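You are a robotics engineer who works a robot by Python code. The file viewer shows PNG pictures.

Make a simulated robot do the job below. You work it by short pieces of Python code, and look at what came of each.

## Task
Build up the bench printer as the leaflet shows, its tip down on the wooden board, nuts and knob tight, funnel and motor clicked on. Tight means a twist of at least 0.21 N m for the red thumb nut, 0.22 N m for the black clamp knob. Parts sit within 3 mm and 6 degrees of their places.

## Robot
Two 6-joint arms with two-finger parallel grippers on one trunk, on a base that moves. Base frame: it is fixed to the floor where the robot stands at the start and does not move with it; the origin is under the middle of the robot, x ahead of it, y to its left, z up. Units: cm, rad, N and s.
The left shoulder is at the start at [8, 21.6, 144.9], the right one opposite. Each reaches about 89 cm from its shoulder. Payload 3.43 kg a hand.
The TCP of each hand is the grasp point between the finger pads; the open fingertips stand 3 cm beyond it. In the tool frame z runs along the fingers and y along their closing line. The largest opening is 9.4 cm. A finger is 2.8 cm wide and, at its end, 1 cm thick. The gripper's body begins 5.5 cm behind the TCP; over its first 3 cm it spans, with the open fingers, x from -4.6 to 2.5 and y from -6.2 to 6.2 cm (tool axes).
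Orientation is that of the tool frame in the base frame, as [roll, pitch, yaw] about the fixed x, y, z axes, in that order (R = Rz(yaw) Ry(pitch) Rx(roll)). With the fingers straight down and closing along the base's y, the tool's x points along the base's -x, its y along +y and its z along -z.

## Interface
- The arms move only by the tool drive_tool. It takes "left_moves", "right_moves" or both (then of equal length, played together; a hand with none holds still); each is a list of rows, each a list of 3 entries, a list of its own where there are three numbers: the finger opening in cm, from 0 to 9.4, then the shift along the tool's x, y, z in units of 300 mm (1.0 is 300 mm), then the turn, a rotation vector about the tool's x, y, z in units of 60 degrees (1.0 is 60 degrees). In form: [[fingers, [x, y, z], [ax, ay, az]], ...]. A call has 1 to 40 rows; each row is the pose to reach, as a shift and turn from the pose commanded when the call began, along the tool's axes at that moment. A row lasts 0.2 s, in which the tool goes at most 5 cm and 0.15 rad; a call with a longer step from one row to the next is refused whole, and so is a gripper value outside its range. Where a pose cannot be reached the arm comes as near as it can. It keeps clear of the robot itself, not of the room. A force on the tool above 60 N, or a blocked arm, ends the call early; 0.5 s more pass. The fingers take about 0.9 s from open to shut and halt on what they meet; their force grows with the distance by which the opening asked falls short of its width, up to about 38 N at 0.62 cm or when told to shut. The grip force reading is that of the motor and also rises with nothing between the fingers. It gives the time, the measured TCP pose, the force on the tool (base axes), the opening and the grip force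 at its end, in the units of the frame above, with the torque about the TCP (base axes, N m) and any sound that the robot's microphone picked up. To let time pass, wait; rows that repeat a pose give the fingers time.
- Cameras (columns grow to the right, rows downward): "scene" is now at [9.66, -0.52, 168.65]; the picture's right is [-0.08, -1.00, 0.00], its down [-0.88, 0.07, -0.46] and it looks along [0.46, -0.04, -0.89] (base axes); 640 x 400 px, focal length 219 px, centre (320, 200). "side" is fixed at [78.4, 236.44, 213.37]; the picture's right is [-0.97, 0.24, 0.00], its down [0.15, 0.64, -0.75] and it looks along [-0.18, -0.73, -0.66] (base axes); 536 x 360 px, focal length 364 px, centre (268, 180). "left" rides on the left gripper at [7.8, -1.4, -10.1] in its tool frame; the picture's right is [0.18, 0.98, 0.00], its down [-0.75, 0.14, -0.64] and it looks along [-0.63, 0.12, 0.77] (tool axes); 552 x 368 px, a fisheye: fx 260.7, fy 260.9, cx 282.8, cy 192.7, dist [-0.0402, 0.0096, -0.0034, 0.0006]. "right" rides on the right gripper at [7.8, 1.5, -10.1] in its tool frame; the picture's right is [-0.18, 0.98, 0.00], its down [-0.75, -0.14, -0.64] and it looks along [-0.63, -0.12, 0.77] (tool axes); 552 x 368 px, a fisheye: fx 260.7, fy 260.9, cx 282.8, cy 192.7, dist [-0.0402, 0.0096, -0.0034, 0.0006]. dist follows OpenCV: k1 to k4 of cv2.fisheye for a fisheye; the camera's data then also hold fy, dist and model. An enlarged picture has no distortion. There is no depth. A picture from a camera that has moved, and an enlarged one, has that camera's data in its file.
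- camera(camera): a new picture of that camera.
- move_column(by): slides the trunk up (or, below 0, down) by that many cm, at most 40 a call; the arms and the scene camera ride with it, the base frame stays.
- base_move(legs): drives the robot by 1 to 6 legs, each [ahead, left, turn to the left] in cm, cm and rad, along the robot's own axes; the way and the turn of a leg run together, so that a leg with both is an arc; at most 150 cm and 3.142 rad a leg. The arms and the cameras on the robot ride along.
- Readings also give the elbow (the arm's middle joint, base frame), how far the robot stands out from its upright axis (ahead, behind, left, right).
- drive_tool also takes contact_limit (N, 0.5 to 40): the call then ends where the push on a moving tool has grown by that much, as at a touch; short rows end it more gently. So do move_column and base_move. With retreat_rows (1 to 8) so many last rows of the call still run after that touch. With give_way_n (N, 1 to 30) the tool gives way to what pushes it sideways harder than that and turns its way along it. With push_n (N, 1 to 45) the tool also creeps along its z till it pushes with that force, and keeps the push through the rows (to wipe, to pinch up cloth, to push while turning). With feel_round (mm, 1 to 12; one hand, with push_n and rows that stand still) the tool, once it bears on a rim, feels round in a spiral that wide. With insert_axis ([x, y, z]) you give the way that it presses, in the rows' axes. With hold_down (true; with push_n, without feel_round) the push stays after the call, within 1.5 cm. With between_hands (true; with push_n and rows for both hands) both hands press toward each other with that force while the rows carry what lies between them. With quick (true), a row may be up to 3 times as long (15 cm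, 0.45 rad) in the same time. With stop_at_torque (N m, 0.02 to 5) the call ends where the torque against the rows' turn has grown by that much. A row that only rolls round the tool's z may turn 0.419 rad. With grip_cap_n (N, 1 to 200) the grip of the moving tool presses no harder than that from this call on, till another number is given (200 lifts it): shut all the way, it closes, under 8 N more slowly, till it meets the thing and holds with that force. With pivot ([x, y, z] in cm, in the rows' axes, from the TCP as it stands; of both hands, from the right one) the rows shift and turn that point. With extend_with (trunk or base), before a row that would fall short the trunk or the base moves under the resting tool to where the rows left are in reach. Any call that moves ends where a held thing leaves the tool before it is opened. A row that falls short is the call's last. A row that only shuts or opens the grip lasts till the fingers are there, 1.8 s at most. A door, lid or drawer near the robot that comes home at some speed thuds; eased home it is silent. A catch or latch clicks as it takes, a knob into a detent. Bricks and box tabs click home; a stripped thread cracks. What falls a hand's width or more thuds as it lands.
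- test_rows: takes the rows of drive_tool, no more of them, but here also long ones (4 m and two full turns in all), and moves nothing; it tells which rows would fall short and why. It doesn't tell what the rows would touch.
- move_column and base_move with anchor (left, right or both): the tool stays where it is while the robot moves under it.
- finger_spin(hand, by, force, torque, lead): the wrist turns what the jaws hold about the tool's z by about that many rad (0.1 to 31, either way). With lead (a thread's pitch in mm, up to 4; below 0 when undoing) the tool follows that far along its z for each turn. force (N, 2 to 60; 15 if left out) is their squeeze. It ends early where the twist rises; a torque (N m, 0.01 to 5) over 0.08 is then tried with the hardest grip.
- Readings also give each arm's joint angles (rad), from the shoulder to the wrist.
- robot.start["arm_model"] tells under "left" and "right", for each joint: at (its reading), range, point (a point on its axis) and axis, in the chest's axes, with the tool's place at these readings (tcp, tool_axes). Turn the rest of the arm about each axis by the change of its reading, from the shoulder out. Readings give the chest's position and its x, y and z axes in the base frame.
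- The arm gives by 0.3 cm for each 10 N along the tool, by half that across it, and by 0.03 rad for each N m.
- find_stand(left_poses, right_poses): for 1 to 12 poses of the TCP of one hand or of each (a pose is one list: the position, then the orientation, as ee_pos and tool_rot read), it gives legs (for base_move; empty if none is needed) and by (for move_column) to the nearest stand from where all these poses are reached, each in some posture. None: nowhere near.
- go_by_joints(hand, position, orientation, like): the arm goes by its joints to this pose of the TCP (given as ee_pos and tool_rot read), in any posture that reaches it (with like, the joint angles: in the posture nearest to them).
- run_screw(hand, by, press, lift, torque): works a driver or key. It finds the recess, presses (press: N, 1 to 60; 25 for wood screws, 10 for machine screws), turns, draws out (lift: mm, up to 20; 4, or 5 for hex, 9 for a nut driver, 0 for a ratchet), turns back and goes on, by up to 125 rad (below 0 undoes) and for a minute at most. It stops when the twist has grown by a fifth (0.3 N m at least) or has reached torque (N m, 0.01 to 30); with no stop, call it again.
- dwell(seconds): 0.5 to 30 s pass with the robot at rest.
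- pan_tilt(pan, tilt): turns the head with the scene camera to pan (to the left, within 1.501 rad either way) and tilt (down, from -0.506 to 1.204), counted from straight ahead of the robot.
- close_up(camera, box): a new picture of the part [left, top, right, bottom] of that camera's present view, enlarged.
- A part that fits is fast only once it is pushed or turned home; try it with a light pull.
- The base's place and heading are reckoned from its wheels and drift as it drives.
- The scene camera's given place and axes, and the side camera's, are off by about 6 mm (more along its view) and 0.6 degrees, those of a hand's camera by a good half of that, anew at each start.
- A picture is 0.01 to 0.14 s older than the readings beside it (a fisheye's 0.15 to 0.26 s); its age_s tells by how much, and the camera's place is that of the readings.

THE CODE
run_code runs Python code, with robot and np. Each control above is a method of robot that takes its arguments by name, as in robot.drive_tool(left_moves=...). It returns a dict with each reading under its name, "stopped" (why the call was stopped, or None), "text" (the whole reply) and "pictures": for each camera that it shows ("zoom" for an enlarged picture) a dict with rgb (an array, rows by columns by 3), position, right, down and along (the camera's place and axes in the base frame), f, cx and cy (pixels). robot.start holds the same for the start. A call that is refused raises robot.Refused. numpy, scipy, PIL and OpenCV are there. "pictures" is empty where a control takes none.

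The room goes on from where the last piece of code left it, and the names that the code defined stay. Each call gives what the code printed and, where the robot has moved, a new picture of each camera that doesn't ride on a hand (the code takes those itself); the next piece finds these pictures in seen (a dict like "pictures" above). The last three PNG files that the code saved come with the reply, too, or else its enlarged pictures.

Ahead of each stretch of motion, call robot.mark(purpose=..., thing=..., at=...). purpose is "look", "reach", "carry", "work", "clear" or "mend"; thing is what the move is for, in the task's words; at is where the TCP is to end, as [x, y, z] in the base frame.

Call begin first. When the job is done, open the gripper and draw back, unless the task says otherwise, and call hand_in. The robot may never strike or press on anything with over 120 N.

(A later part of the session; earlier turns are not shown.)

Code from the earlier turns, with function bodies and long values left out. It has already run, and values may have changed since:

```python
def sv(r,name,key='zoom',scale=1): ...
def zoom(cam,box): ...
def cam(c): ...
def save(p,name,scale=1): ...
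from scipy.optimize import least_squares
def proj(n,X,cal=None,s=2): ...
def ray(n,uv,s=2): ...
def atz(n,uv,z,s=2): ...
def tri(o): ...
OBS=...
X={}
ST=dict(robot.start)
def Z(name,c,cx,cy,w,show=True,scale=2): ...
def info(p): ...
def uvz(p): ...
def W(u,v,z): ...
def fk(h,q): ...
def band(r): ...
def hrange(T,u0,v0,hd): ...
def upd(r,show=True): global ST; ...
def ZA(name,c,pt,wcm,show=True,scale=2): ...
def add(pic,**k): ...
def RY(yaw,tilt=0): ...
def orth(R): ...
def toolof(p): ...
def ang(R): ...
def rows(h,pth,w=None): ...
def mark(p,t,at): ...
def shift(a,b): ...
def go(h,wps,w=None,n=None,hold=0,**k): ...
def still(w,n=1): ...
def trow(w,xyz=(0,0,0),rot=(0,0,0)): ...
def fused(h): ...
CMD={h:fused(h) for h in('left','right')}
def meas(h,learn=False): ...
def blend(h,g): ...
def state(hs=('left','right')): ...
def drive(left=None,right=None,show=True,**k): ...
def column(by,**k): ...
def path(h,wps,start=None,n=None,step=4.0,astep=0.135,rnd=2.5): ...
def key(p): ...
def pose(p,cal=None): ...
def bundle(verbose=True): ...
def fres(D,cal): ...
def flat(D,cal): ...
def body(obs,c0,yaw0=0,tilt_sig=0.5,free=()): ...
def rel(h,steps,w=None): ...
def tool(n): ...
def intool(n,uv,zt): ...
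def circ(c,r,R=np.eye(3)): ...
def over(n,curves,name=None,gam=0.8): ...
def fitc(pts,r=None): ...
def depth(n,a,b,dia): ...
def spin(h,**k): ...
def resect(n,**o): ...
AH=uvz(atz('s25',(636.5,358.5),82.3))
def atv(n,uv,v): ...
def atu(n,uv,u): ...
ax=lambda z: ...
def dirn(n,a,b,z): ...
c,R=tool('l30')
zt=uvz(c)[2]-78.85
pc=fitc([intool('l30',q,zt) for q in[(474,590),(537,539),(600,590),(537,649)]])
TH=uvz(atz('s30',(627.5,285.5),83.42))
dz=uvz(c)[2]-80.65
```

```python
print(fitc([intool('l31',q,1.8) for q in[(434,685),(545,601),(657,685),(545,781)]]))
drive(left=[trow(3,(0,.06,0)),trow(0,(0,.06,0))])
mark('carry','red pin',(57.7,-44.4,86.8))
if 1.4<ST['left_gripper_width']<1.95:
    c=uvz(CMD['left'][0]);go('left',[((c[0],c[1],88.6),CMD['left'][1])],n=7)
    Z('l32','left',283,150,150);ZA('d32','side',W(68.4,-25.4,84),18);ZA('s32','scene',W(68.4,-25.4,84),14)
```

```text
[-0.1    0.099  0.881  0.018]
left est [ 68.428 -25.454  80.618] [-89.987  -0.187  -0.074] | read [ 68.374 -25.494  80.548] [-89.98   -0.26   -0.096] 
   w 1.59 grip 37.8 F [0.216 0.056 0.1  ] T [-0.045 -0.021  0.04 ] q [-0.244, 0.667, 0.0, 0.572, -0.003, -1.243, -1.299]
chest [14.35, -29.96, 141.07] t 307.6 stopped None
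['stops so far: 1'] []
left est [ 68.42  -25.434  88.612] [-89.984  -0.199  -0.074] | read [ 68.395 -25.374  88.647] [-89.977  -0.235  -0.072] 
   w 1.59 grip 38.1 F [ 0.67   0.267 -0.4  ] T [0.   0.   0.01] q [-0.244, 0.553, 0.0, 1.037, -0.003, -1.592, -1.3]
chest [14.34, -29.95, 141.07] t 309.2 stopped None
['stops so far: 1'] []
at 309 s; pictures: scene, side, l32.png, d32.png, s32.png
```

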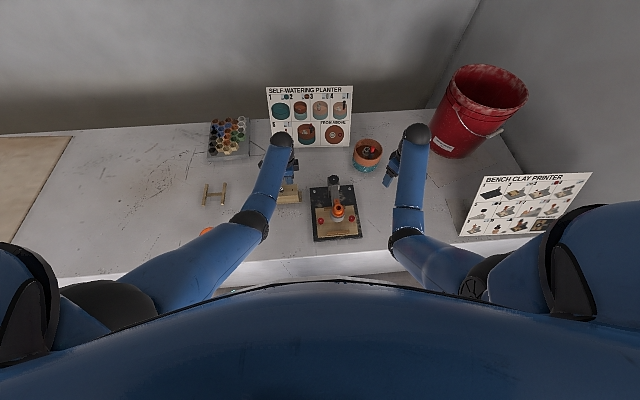

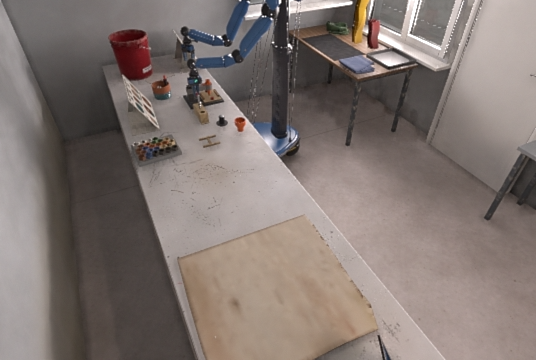

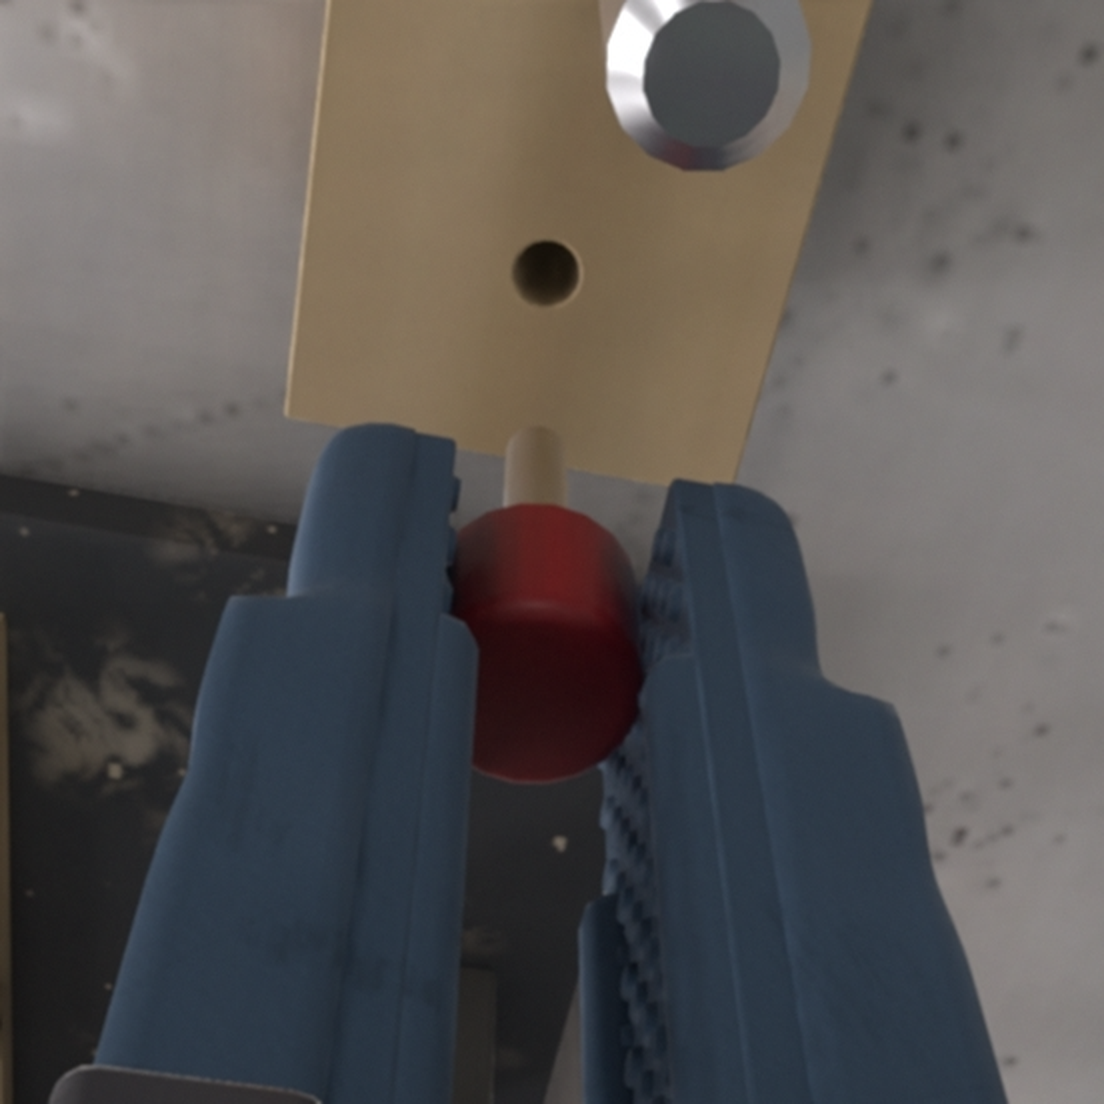

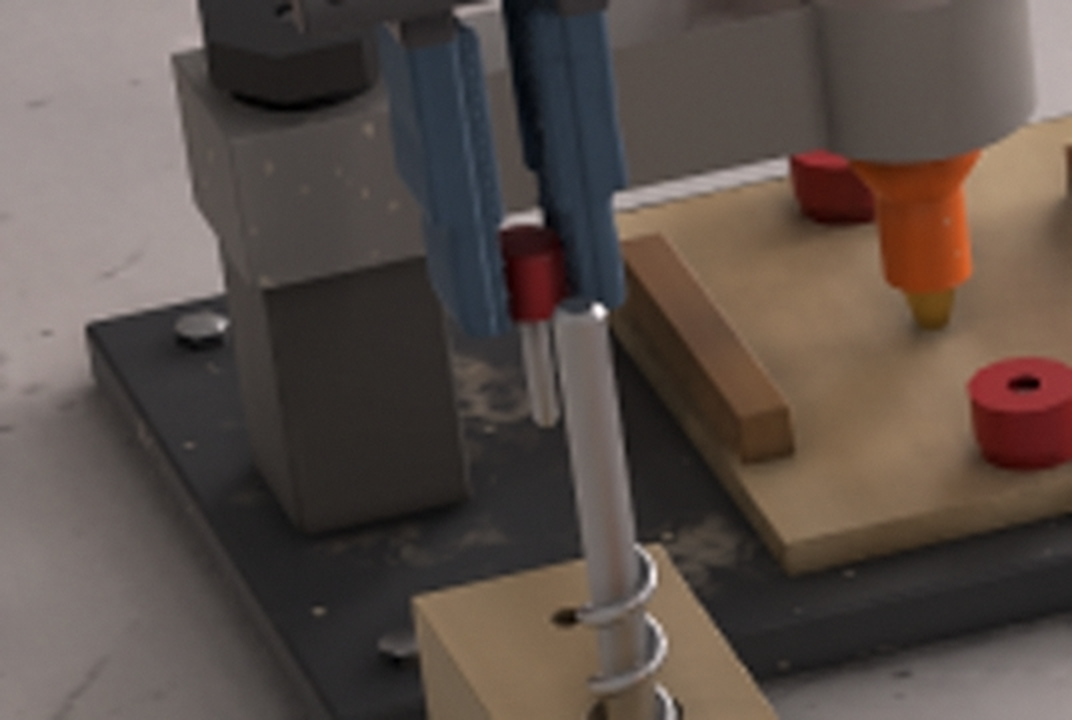

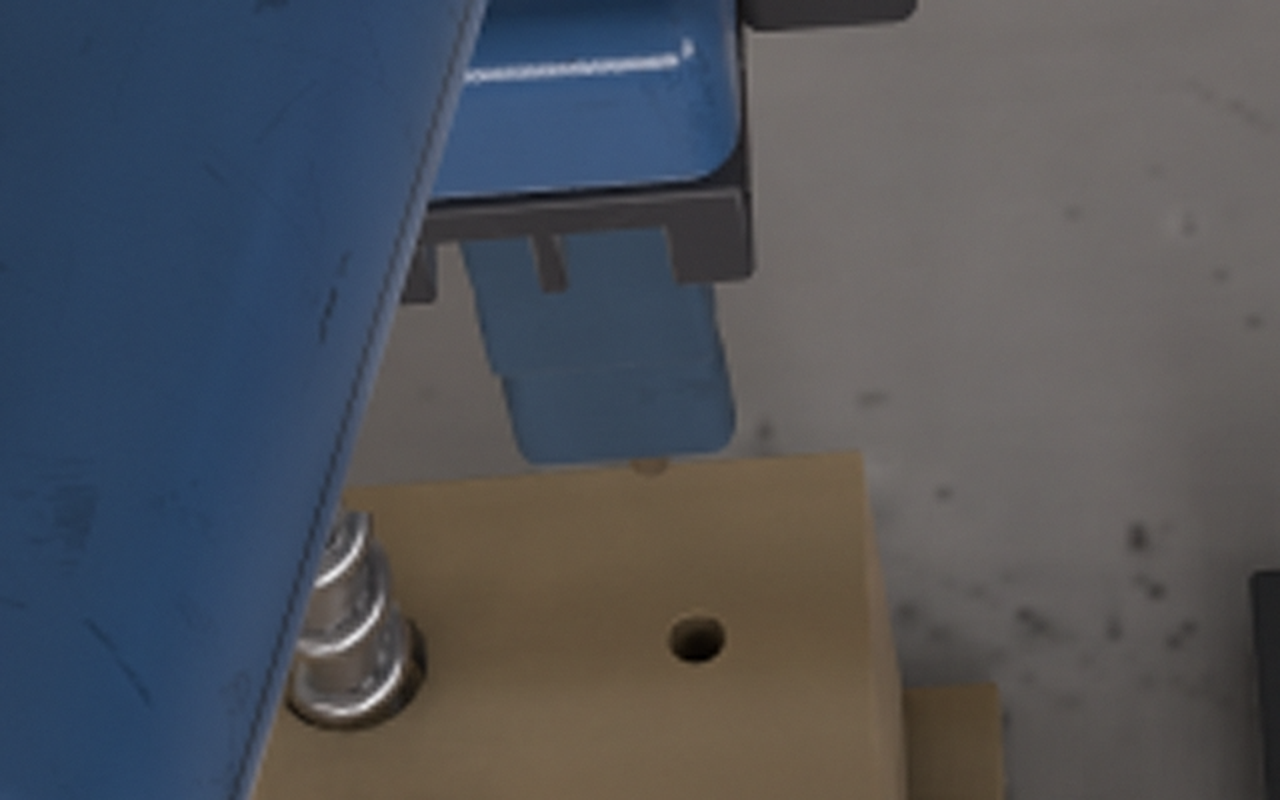

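```python
resect('l32',rNR=(284,415),rFR=(735,487),sp1=(560,843),auger=(712,74))
c,R=tool('l32');pt=(tri(dict(d32=(546,422),l32=(534,455),s32=(649,459)))-c)@R;print(pt,atv('d32',(546,424),-25.5),atv('d32',(528,245),-25.5))
print(intool('l32',(534,455),6.1),intool('l32',(505,455),6.1),intool('l32',(564,455),6.1))
tg=(57.71-0.1,-44.39)
go('left',[((65,-30,91),None),((tg[0]+.5,tg[1]+3,91.6),RY(0)),((tg[0],tg[1],91.3),RY(0)),((tg[0],tg[1],90.4),RY(0))],rnd=0.8)
Z('l33','left',283,140,130);ZA('d33','side',W(57.7,-44.4,84.5),12);ZA('r33','right',W(56.7,-44.35,84.5),8)
```

```text
l32 [-0.039  0.138 -0.099] [-0.127 -0.259 -0.671] res [   9.9    2.1    0.4    4.  -216.4  -78.5   -0.5   -1.1]
  tool [ 68.293 -25.338  88.523] [-90.668  -0.006   0.175]
[-0.029  0.026  6.033] [ 68.331 -25.5    82.32 ] [ 68.174 -25.5    86.808]
[-0.114 -0.023  6.1  ] [-0.168 -0.308  6.1  ] [-0.058  0.272  6.1  ]
left est [ 57.571 -44.442  90.403] [-0.063  0.027 -0.097] | read [ 57.532 -44.494  90.406] [-0.126  0.054 -0.195] 
   w 1.59 grip 38.0 F [ 0.729 -1.382 -0.9  ] T [ 0.027 -0.016 -0.03 ] q [-0.654, 0.517, 0.0, 1.155, 0.003, -1.669, 0.679]
chest [14.34, -29.96, 141.07] t 313.0 stopped None
['stops so far: 1'] []
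at 313 s; pictures: scene, side, l33.png, d33.png, r33.png
```

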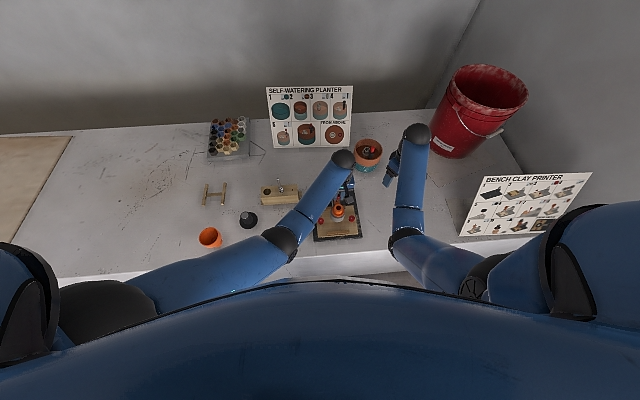

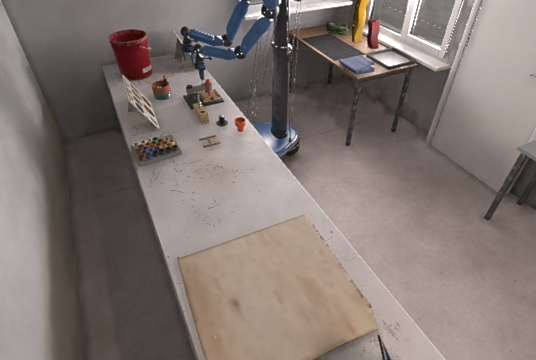

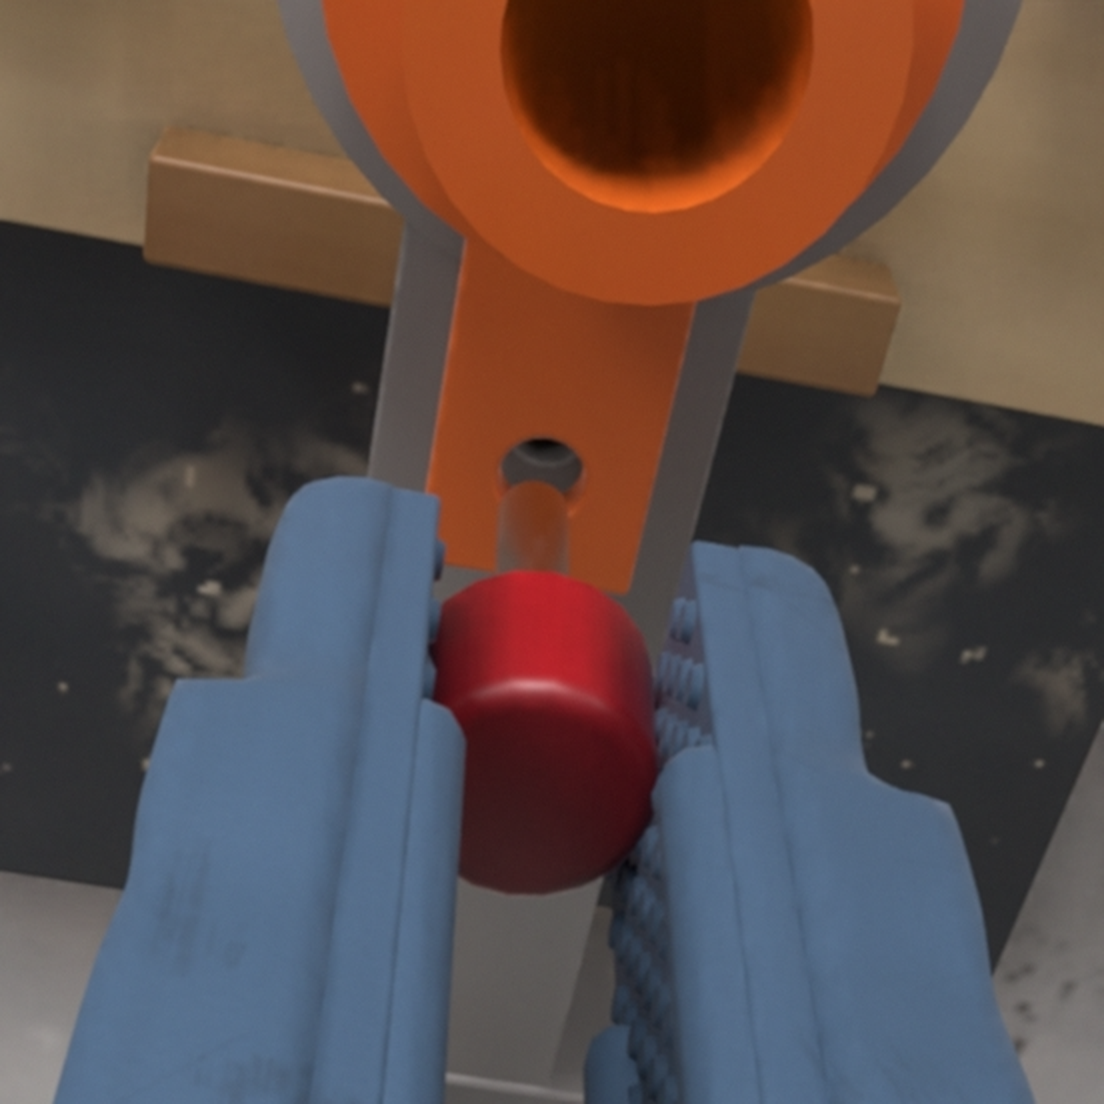

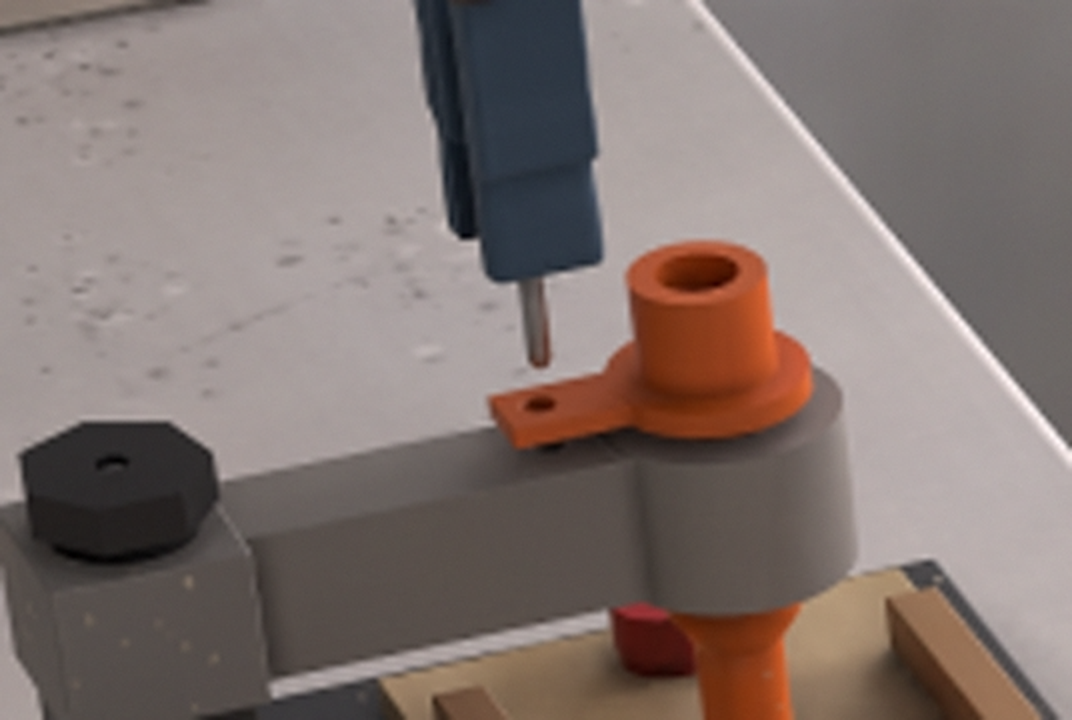

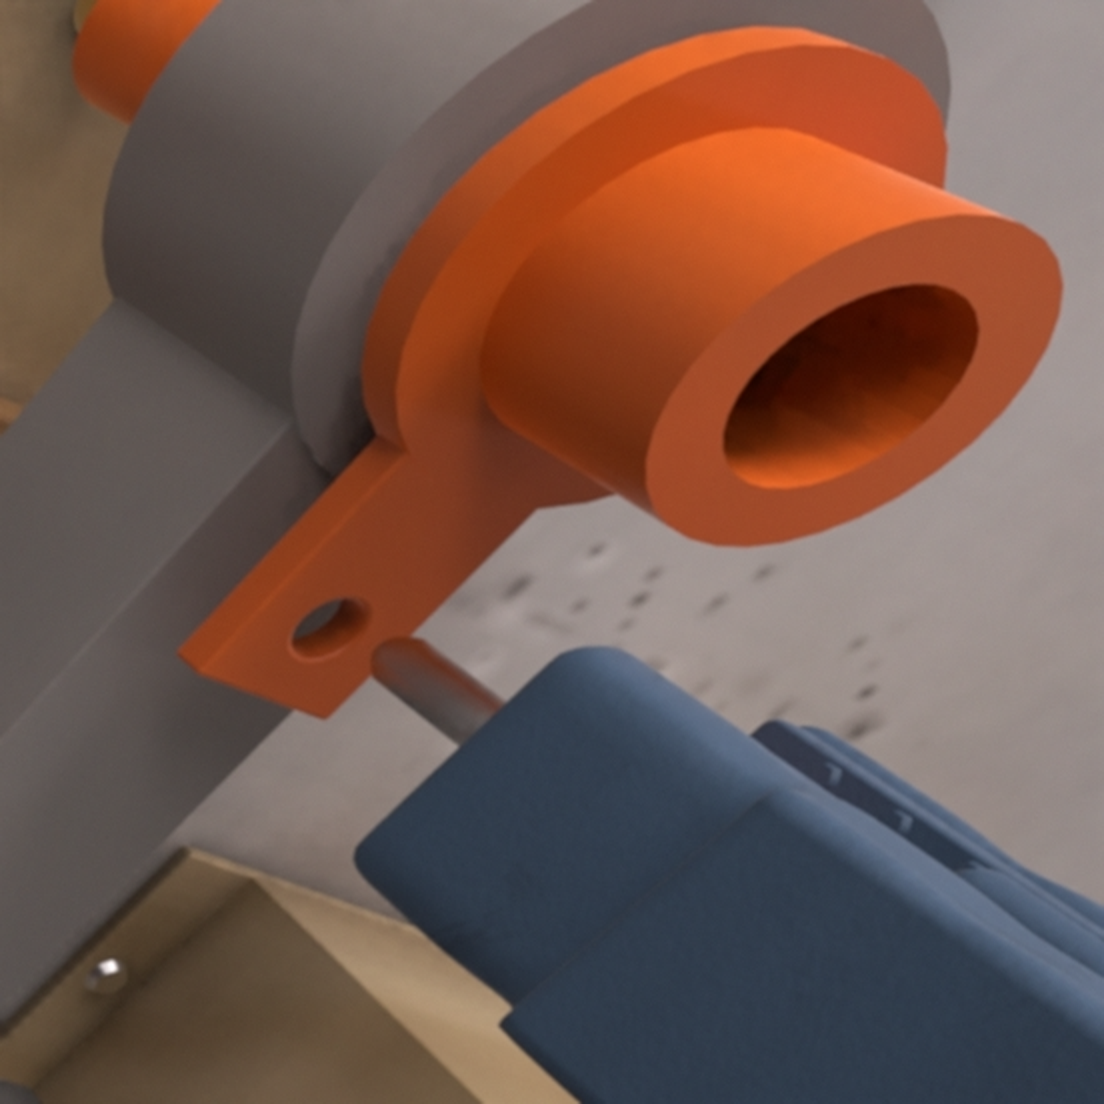

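```python
del OBS['sp1']['l32']
def reloff(X0,o):
    s=least_squares(lambda d:np.concatenate([(proj(n,X0+W(*d))-proj(n,X0))-(np.array(b)-a) for n,(a,b) in o.items()]),[0,0,1]);print('offset',s.x,np.round(s.fun,1));return s.x
d=reloff(W(*TH),dict(l33=((540.5,482),(533,514)),d33=((540,404),(539,358)),r33=((330.5,630),(401,661))))
print('beam hole far rim',intool('l33',(543,468),90.4-82.3),'tab',intool('l33',(540.5,482),90.4-83.42))
sh=-d[:2]+[-0.03,0.02];print(sh)
if np.abs(sh).max()<0.3:
    mark('carry','red pin',(57.7,-44.4,86.7))
    r=drive(left=rel('left',[(sh[0],sh[1],-z) for z in(.1,.25,.45,.6,.75,.9,1.1,1.35,1.6,1.8,1.95,2.1,2.35,2.7,3.05,3.3,3.5,3.65,3.8,3.95)]),contact_limit=4)
    Z('l34','left',283,140,130);ZA('d34','side',W(57.7,-44.4,84.5),12);ZA('r34','right',W(56.7,-44.35,84.5),8)
```

```text
offset [-0.212 -0.093  1.13 ] [ 0.   1.   2.8 -0.5 -0.6 -0.5]
beam hole far rim [-0.57   0.168  8.1  ] tab [-0.204  0.079  6.98 ]
[0.182 0.113]
left est [ 57.745 -44.296  86.435] [-0.089  0.01  -0.146] | read [ 57.72  -44.196  86.38 ] [-0.169 -0.041 -0.293] 
   w 1.59 grip 37.5 F [-0.166 -0.783  2.   ] T [-0.017  0.065 -0.01 ] q [-0.648, 0.529, 0.0, 1.012, 0.005, -1.538, 0.672]
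chest [14.32, -29.97, 141.07] t 317.4 stopped None
['stops so far: 1'] []
at 317 s; pictures: scene, side, l34.png, d34.png, r34.png
```

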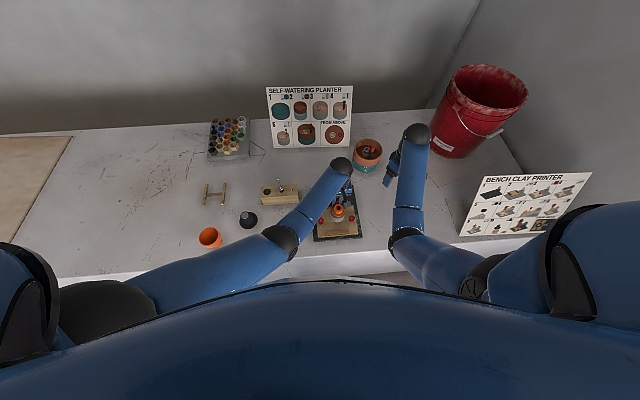

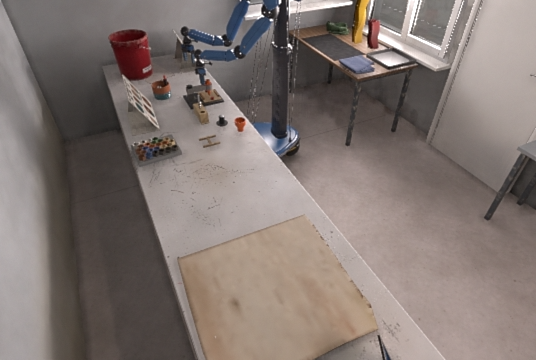

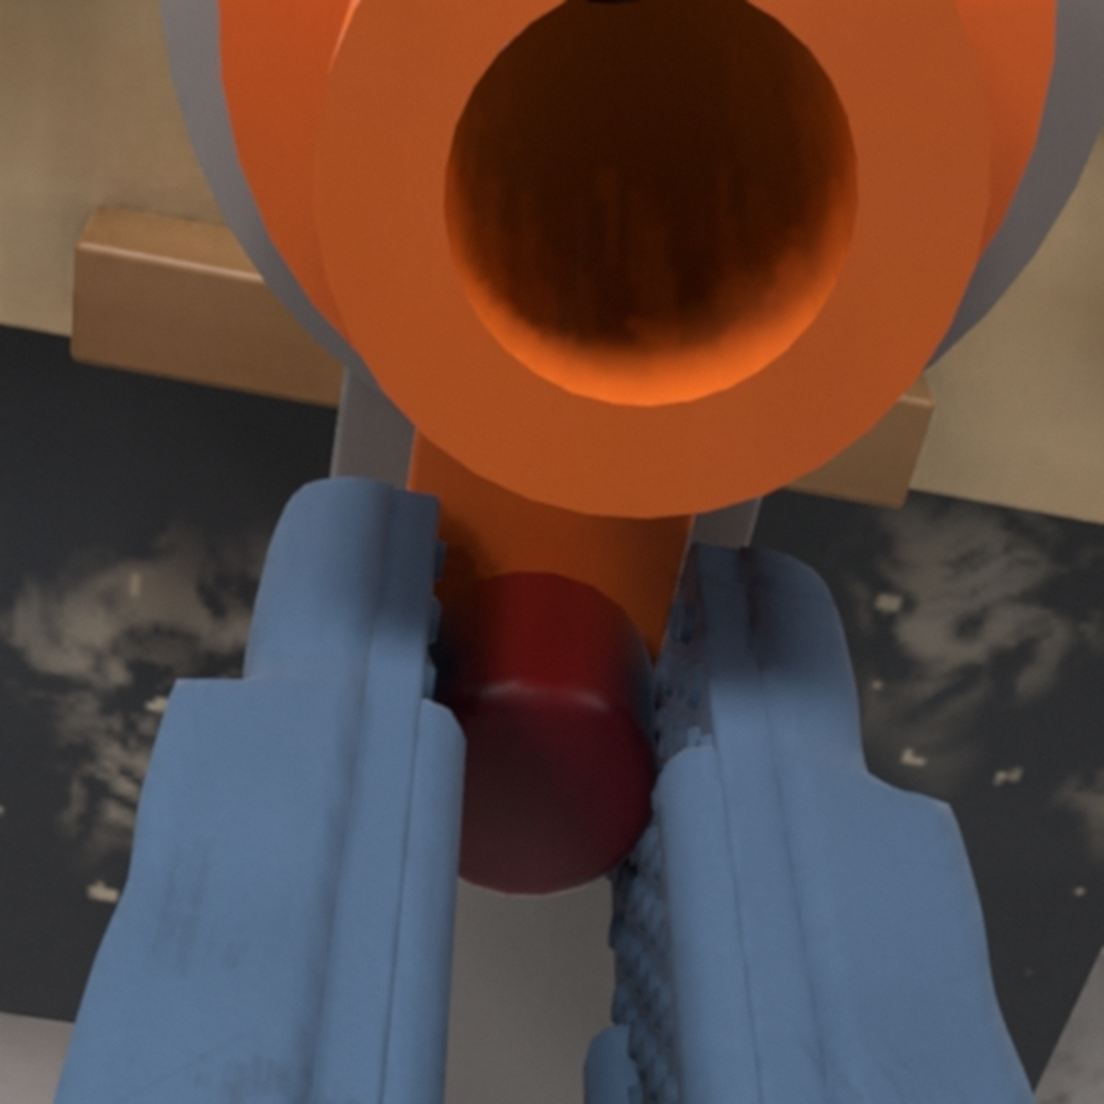

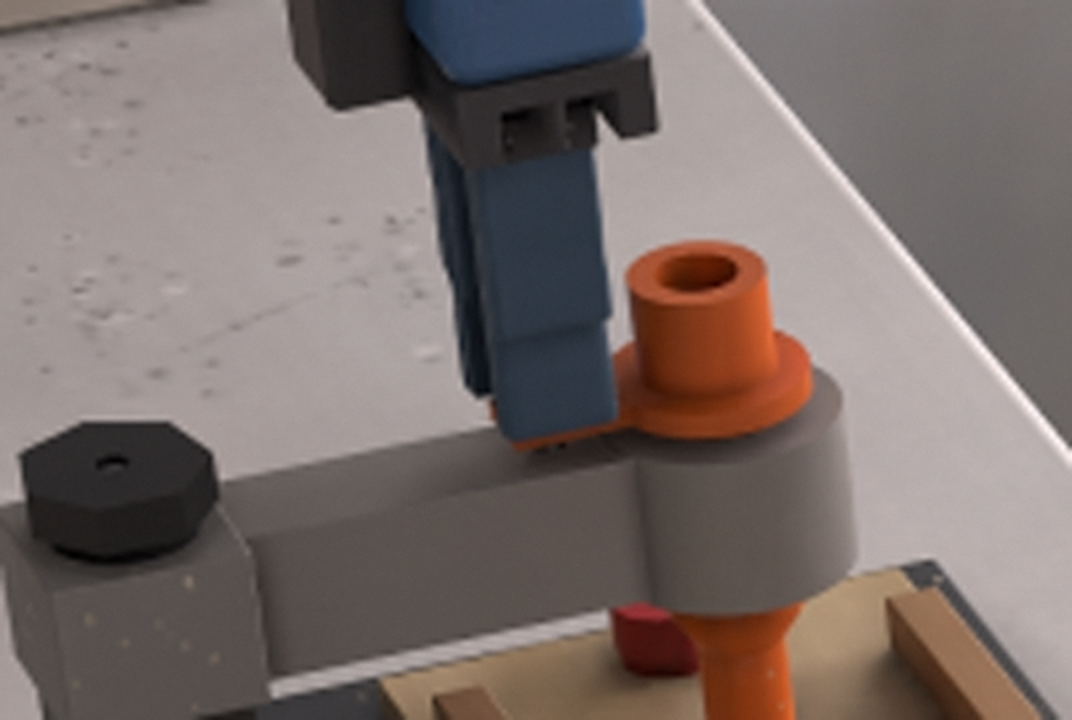

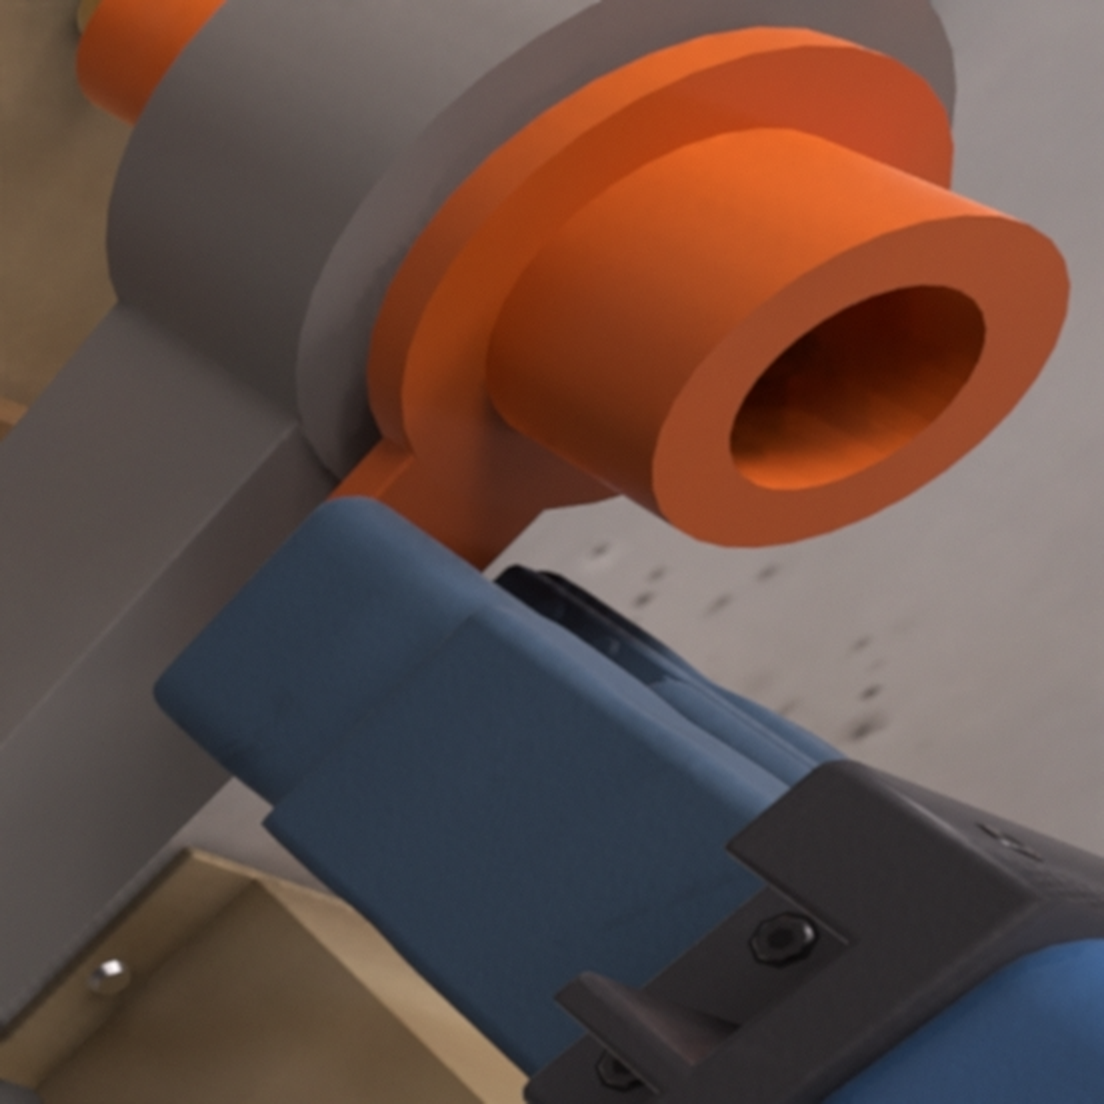

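```python
ZA('s35','scene',W(49,9.4,75),22);ZA('d35','side',W(49,9.4,74),16);ZA('d35m','side',W(57.8,-4.2,73),16)
```

```text
at 317 s; pictures: s35.png, d35.png, d35m.png
```

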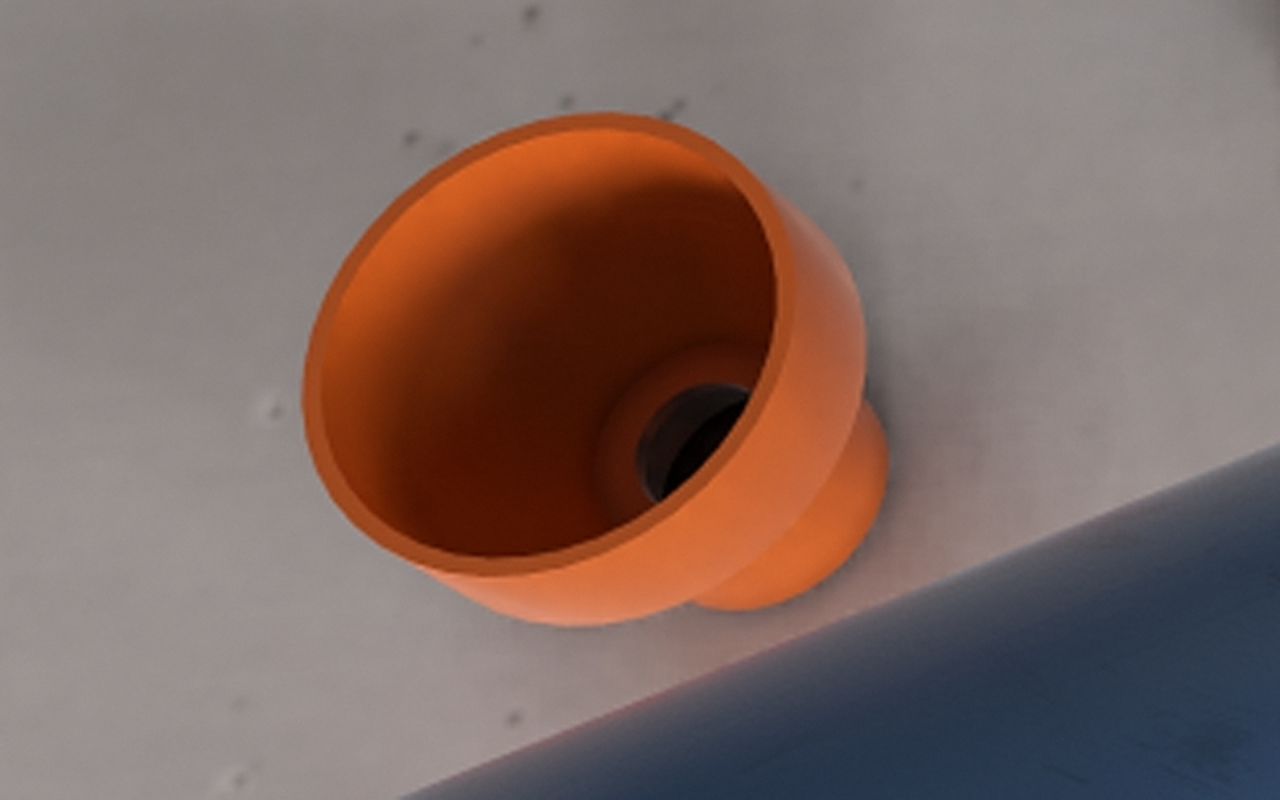

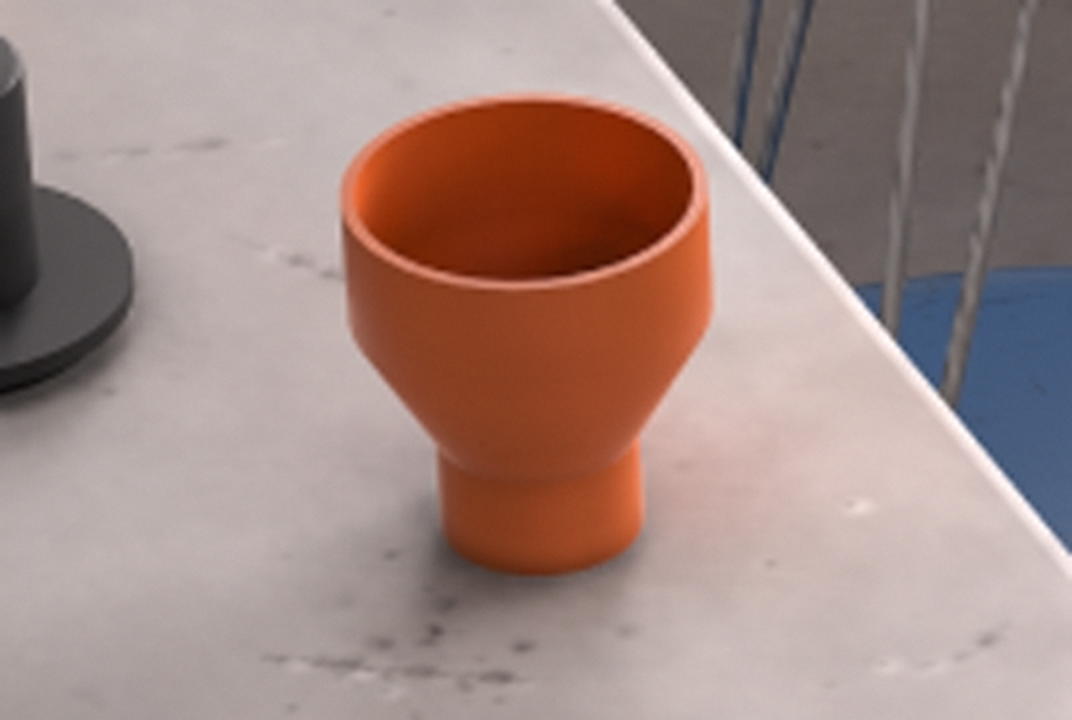

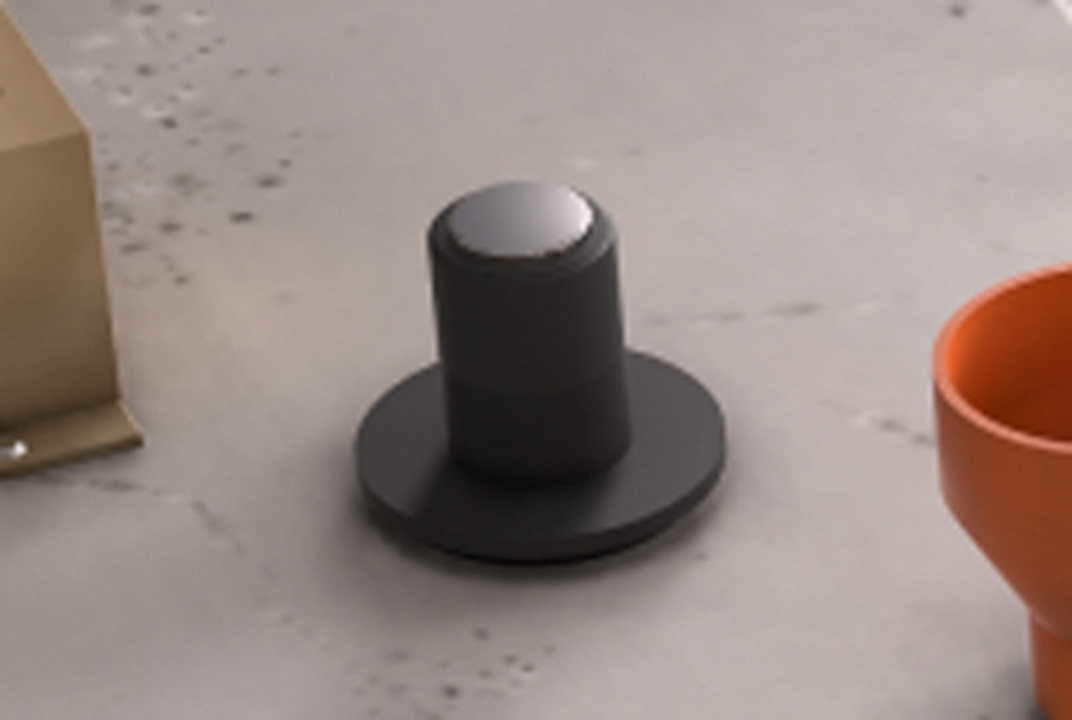

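```python
F=uvz(tri(dict(s35=(548.5,344),d35=(524.5,191))));print(F)
fo=fitc([uvz(atz('s35',q,F[2])) for q in[(302,400),(605,112),(795,290),(490,576),(400,198),(700,490)]]);print(fo,fitc([uvz(atz('s35',q,F[2])) for q in[(321,400),(605,129),(777,290),(500,557)]]))
print(fitc([uvz(atz('s35',q,70)) for q in[(889,465),(745,610),(845,563),(867,405)]]),atv('d35',(531,302),F[1]),atv('d35',(540,430),F[1]),atv('d35',(543,520),F[1]))
print('motor',atv('d35m',(520,218),-4.16),atv('d35m',(541,443),-4.16),atv('d35m',(356,448),-4.16),atv('d35m',(428,235),-4.16),atv('d35m',(616,225),-4.16))
mark('clear','red pin',(57.75,-44.3,86.6));drive(left=[trow(3.6,(0,0,-0.1)),trow(3.6,(0,0,-0.15)),trow(3.6,(0,0,-0.2))],show=False)
mark('reach','funnel',(fo[0],fo[1],78.3))
go('left',[((57.75,-44.3,91),RY(0)),((52,-10,88),None),((fo[0],fo[1]-1,84),None),((fo[0],fo[1],82.6),RY(0))],w=9.4,rnd=1.2)
Z('l36','left',283,150,240);ZA('s36','scene',W(56,-44.35,83.5),14);ZA('d36','side',W(55,-44.4,81),20)
```

```text
[48.991  9.447 78.339]
[49.01   9.451  3.997  0.014] [49.024  9.456  3.701  0.002]
[48.875  9.309  2.2    0.004] [49.042  9.447 75.537] [48.995  9.447 72.217] [49.041  9.447 69.871]
motor [57.868 -4.16  76.745] [57.868 -4.16  70.867] [62.213 -4.16  71.927] [60.04  -4.16  76.879] [55.639 -4.16  75.978]
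left est [49.     9.457 82.658] [ 0.062 -0.072 -0.06 ] | read [48.989  9.462 82.716] [ 0.124 -0.145 -0.121] 
   w 9.37 grip 0.1 F [-0.391  0.083  0.1  ] T [ 0.01  -0.002 -0.01 ] q [0.586, 0.082, 0.0, 1.538, 0.0, -1.625, -0.557]
chest [14.34, -29.95, 141.07] t 322.8 stopped None
['stops so far: 1'] []
at 323 s; pictures: scene, side, l36.png, s36.png, d36.png
```

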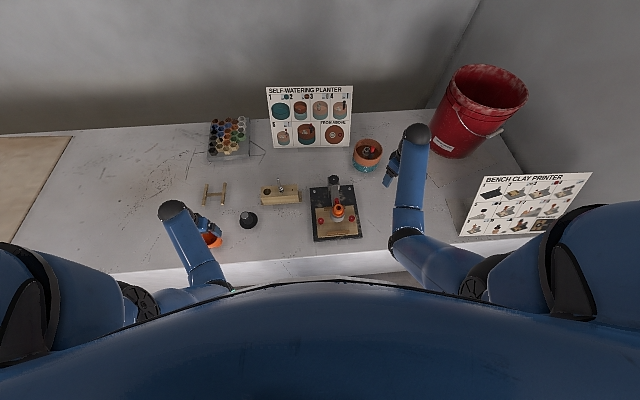

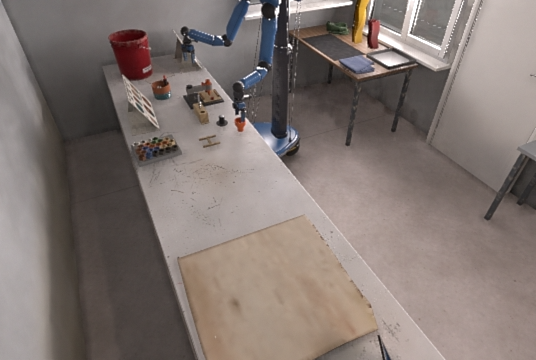

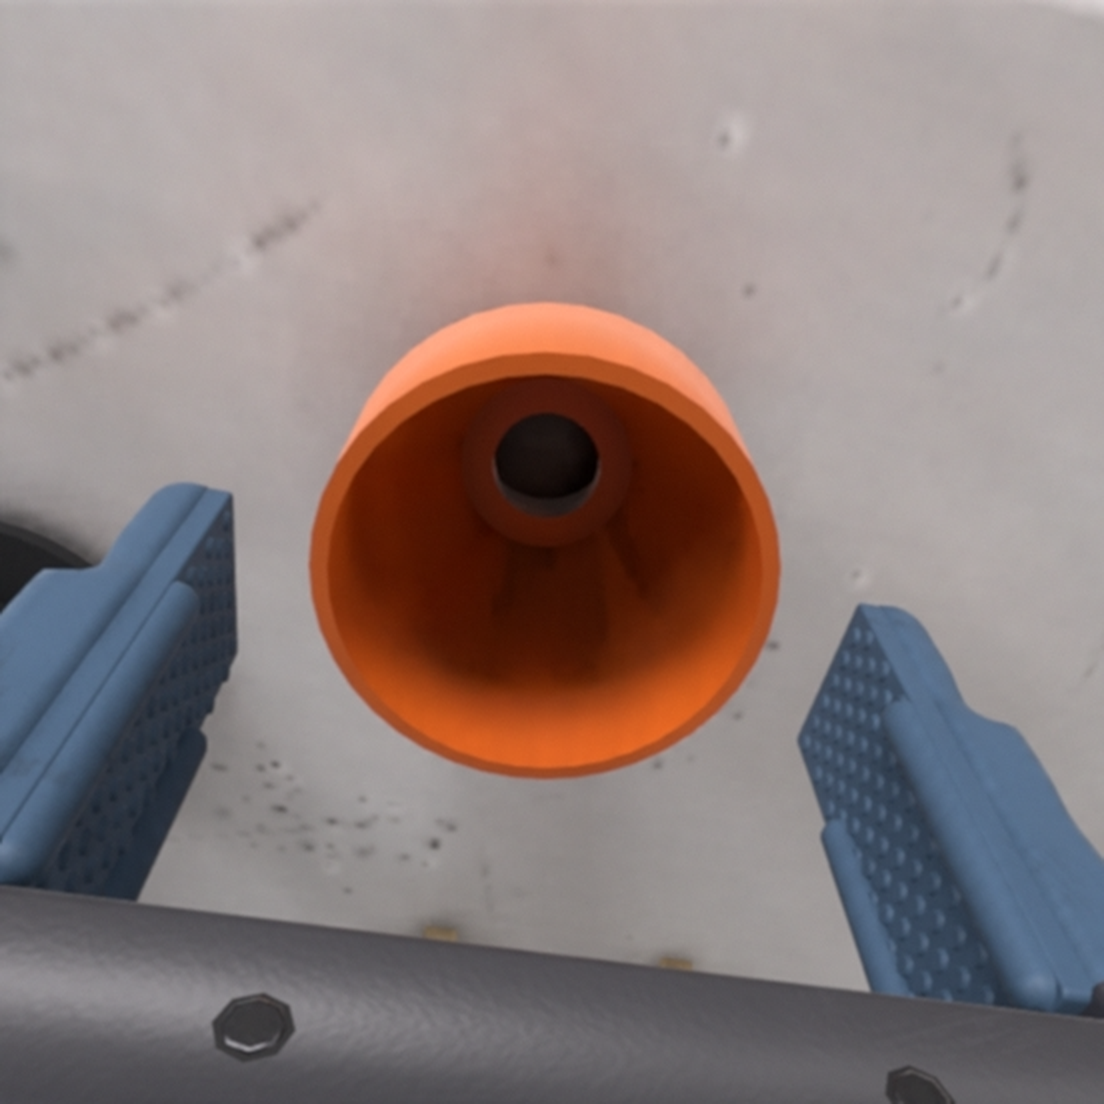

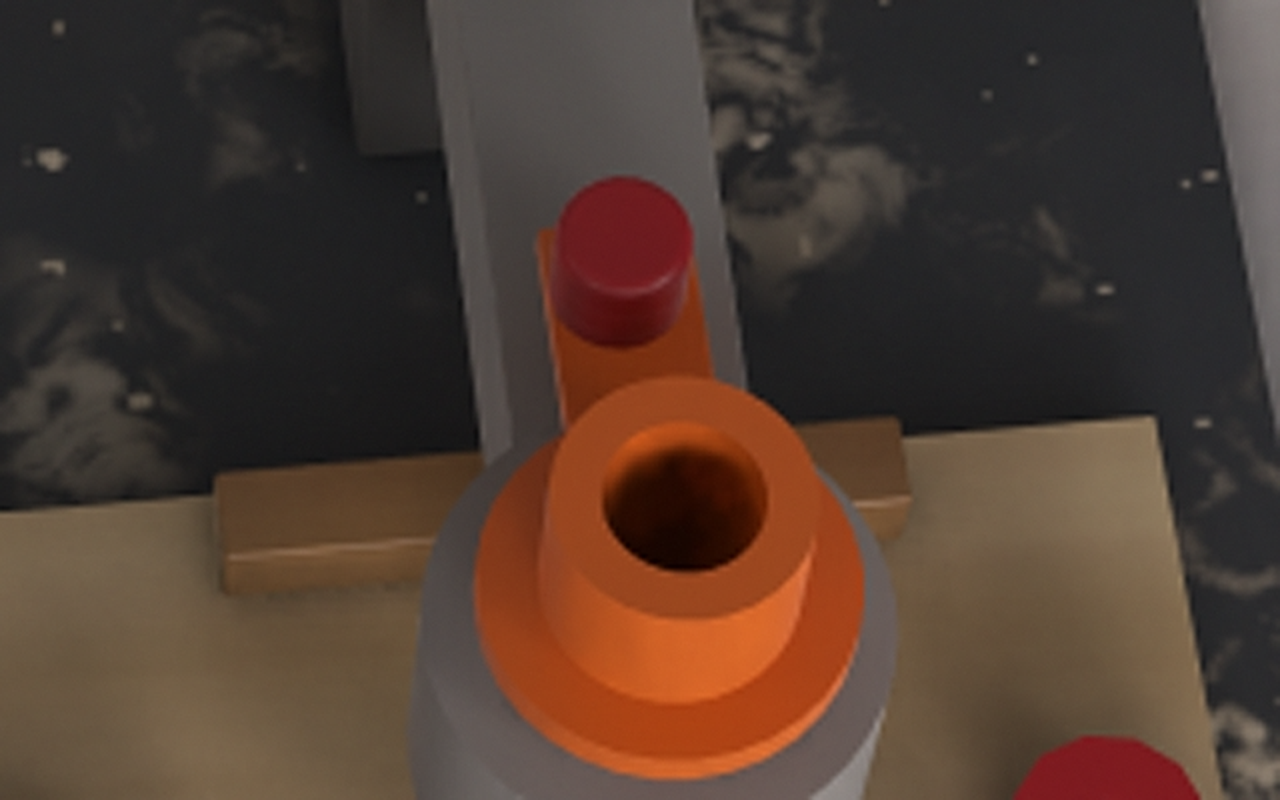

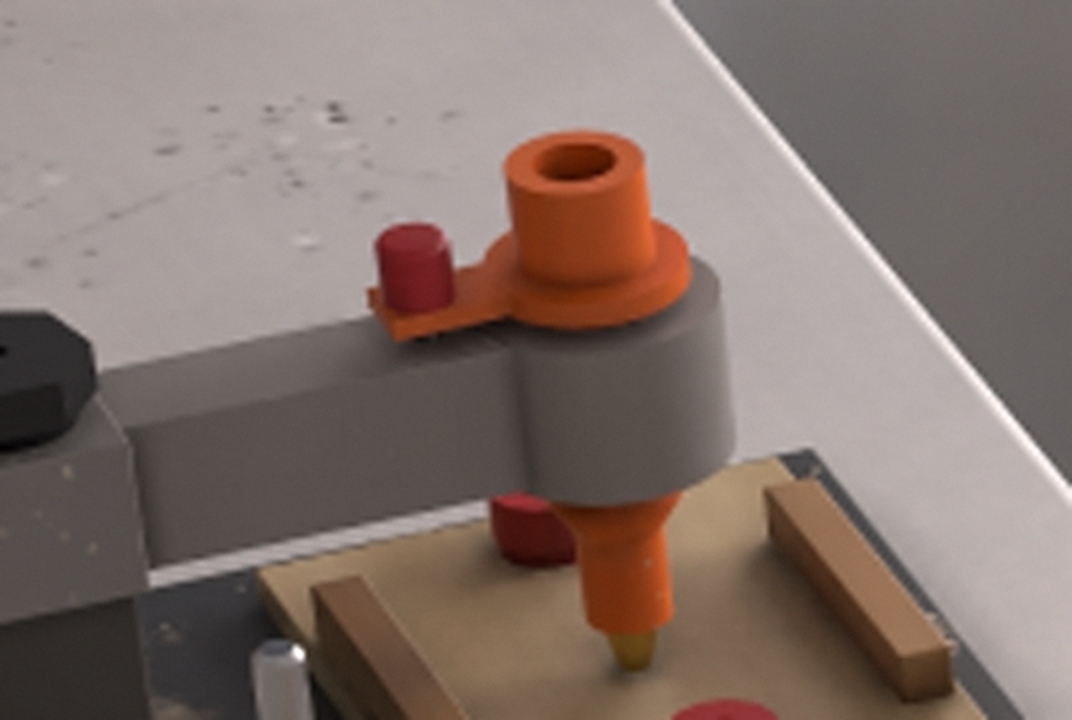

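```python
def ring3(n,pts,r):
    s=least_squares(lambda z:fitc([intool(n,q,z[0]) for q in pts])[2]-r,[2.]);f=fitc([intool(n,q,s.x[0]) for q in pts]);return np.r_[f[:2],s.x[0],f[3]]
pts=[(309,565),(546,353),(780,568),(543,779),(378,413),(712,718)]
print(ring3('l36',pts,4.0));q=fitc([intool('l36',a,4.3) for a in pts]);print(q)
print(fitc([intool('l36',a,9.6) for a in [(494,464),(547,413),(601,464),(547,516)]]))
drive(left=[trow(9.4,(q[0],q[1],z*4.3)) for z in(.2,.55,.85,.98,1)])
Z('l37','left',283,150,240)
```

```text
[-0.195  0.061  4.259  0.011]
[-0.217  0.065  4.012  0.011]
[0.093 0.043 1.135 0.013]
left est [49.218  9.514 78.338] [ 0.075 -0.113 -0.077] | read [49.238  9.505 78.278] [ 0.112 -0.236 -0.125] 
   w 9.37 grip 0.1 F [-0.385  0.593 -0.5  ] T [-0.014 -0.017  0.   ] q [0.581, 0.108, 0.0, 1.368, 0.0, -1.48, -0.553]
chest [14.34, -29.95, 141.07] t 324.2 stopped None
['stops so far: 1'] []
at 324 s; pictures: scene, side, l37.png
```

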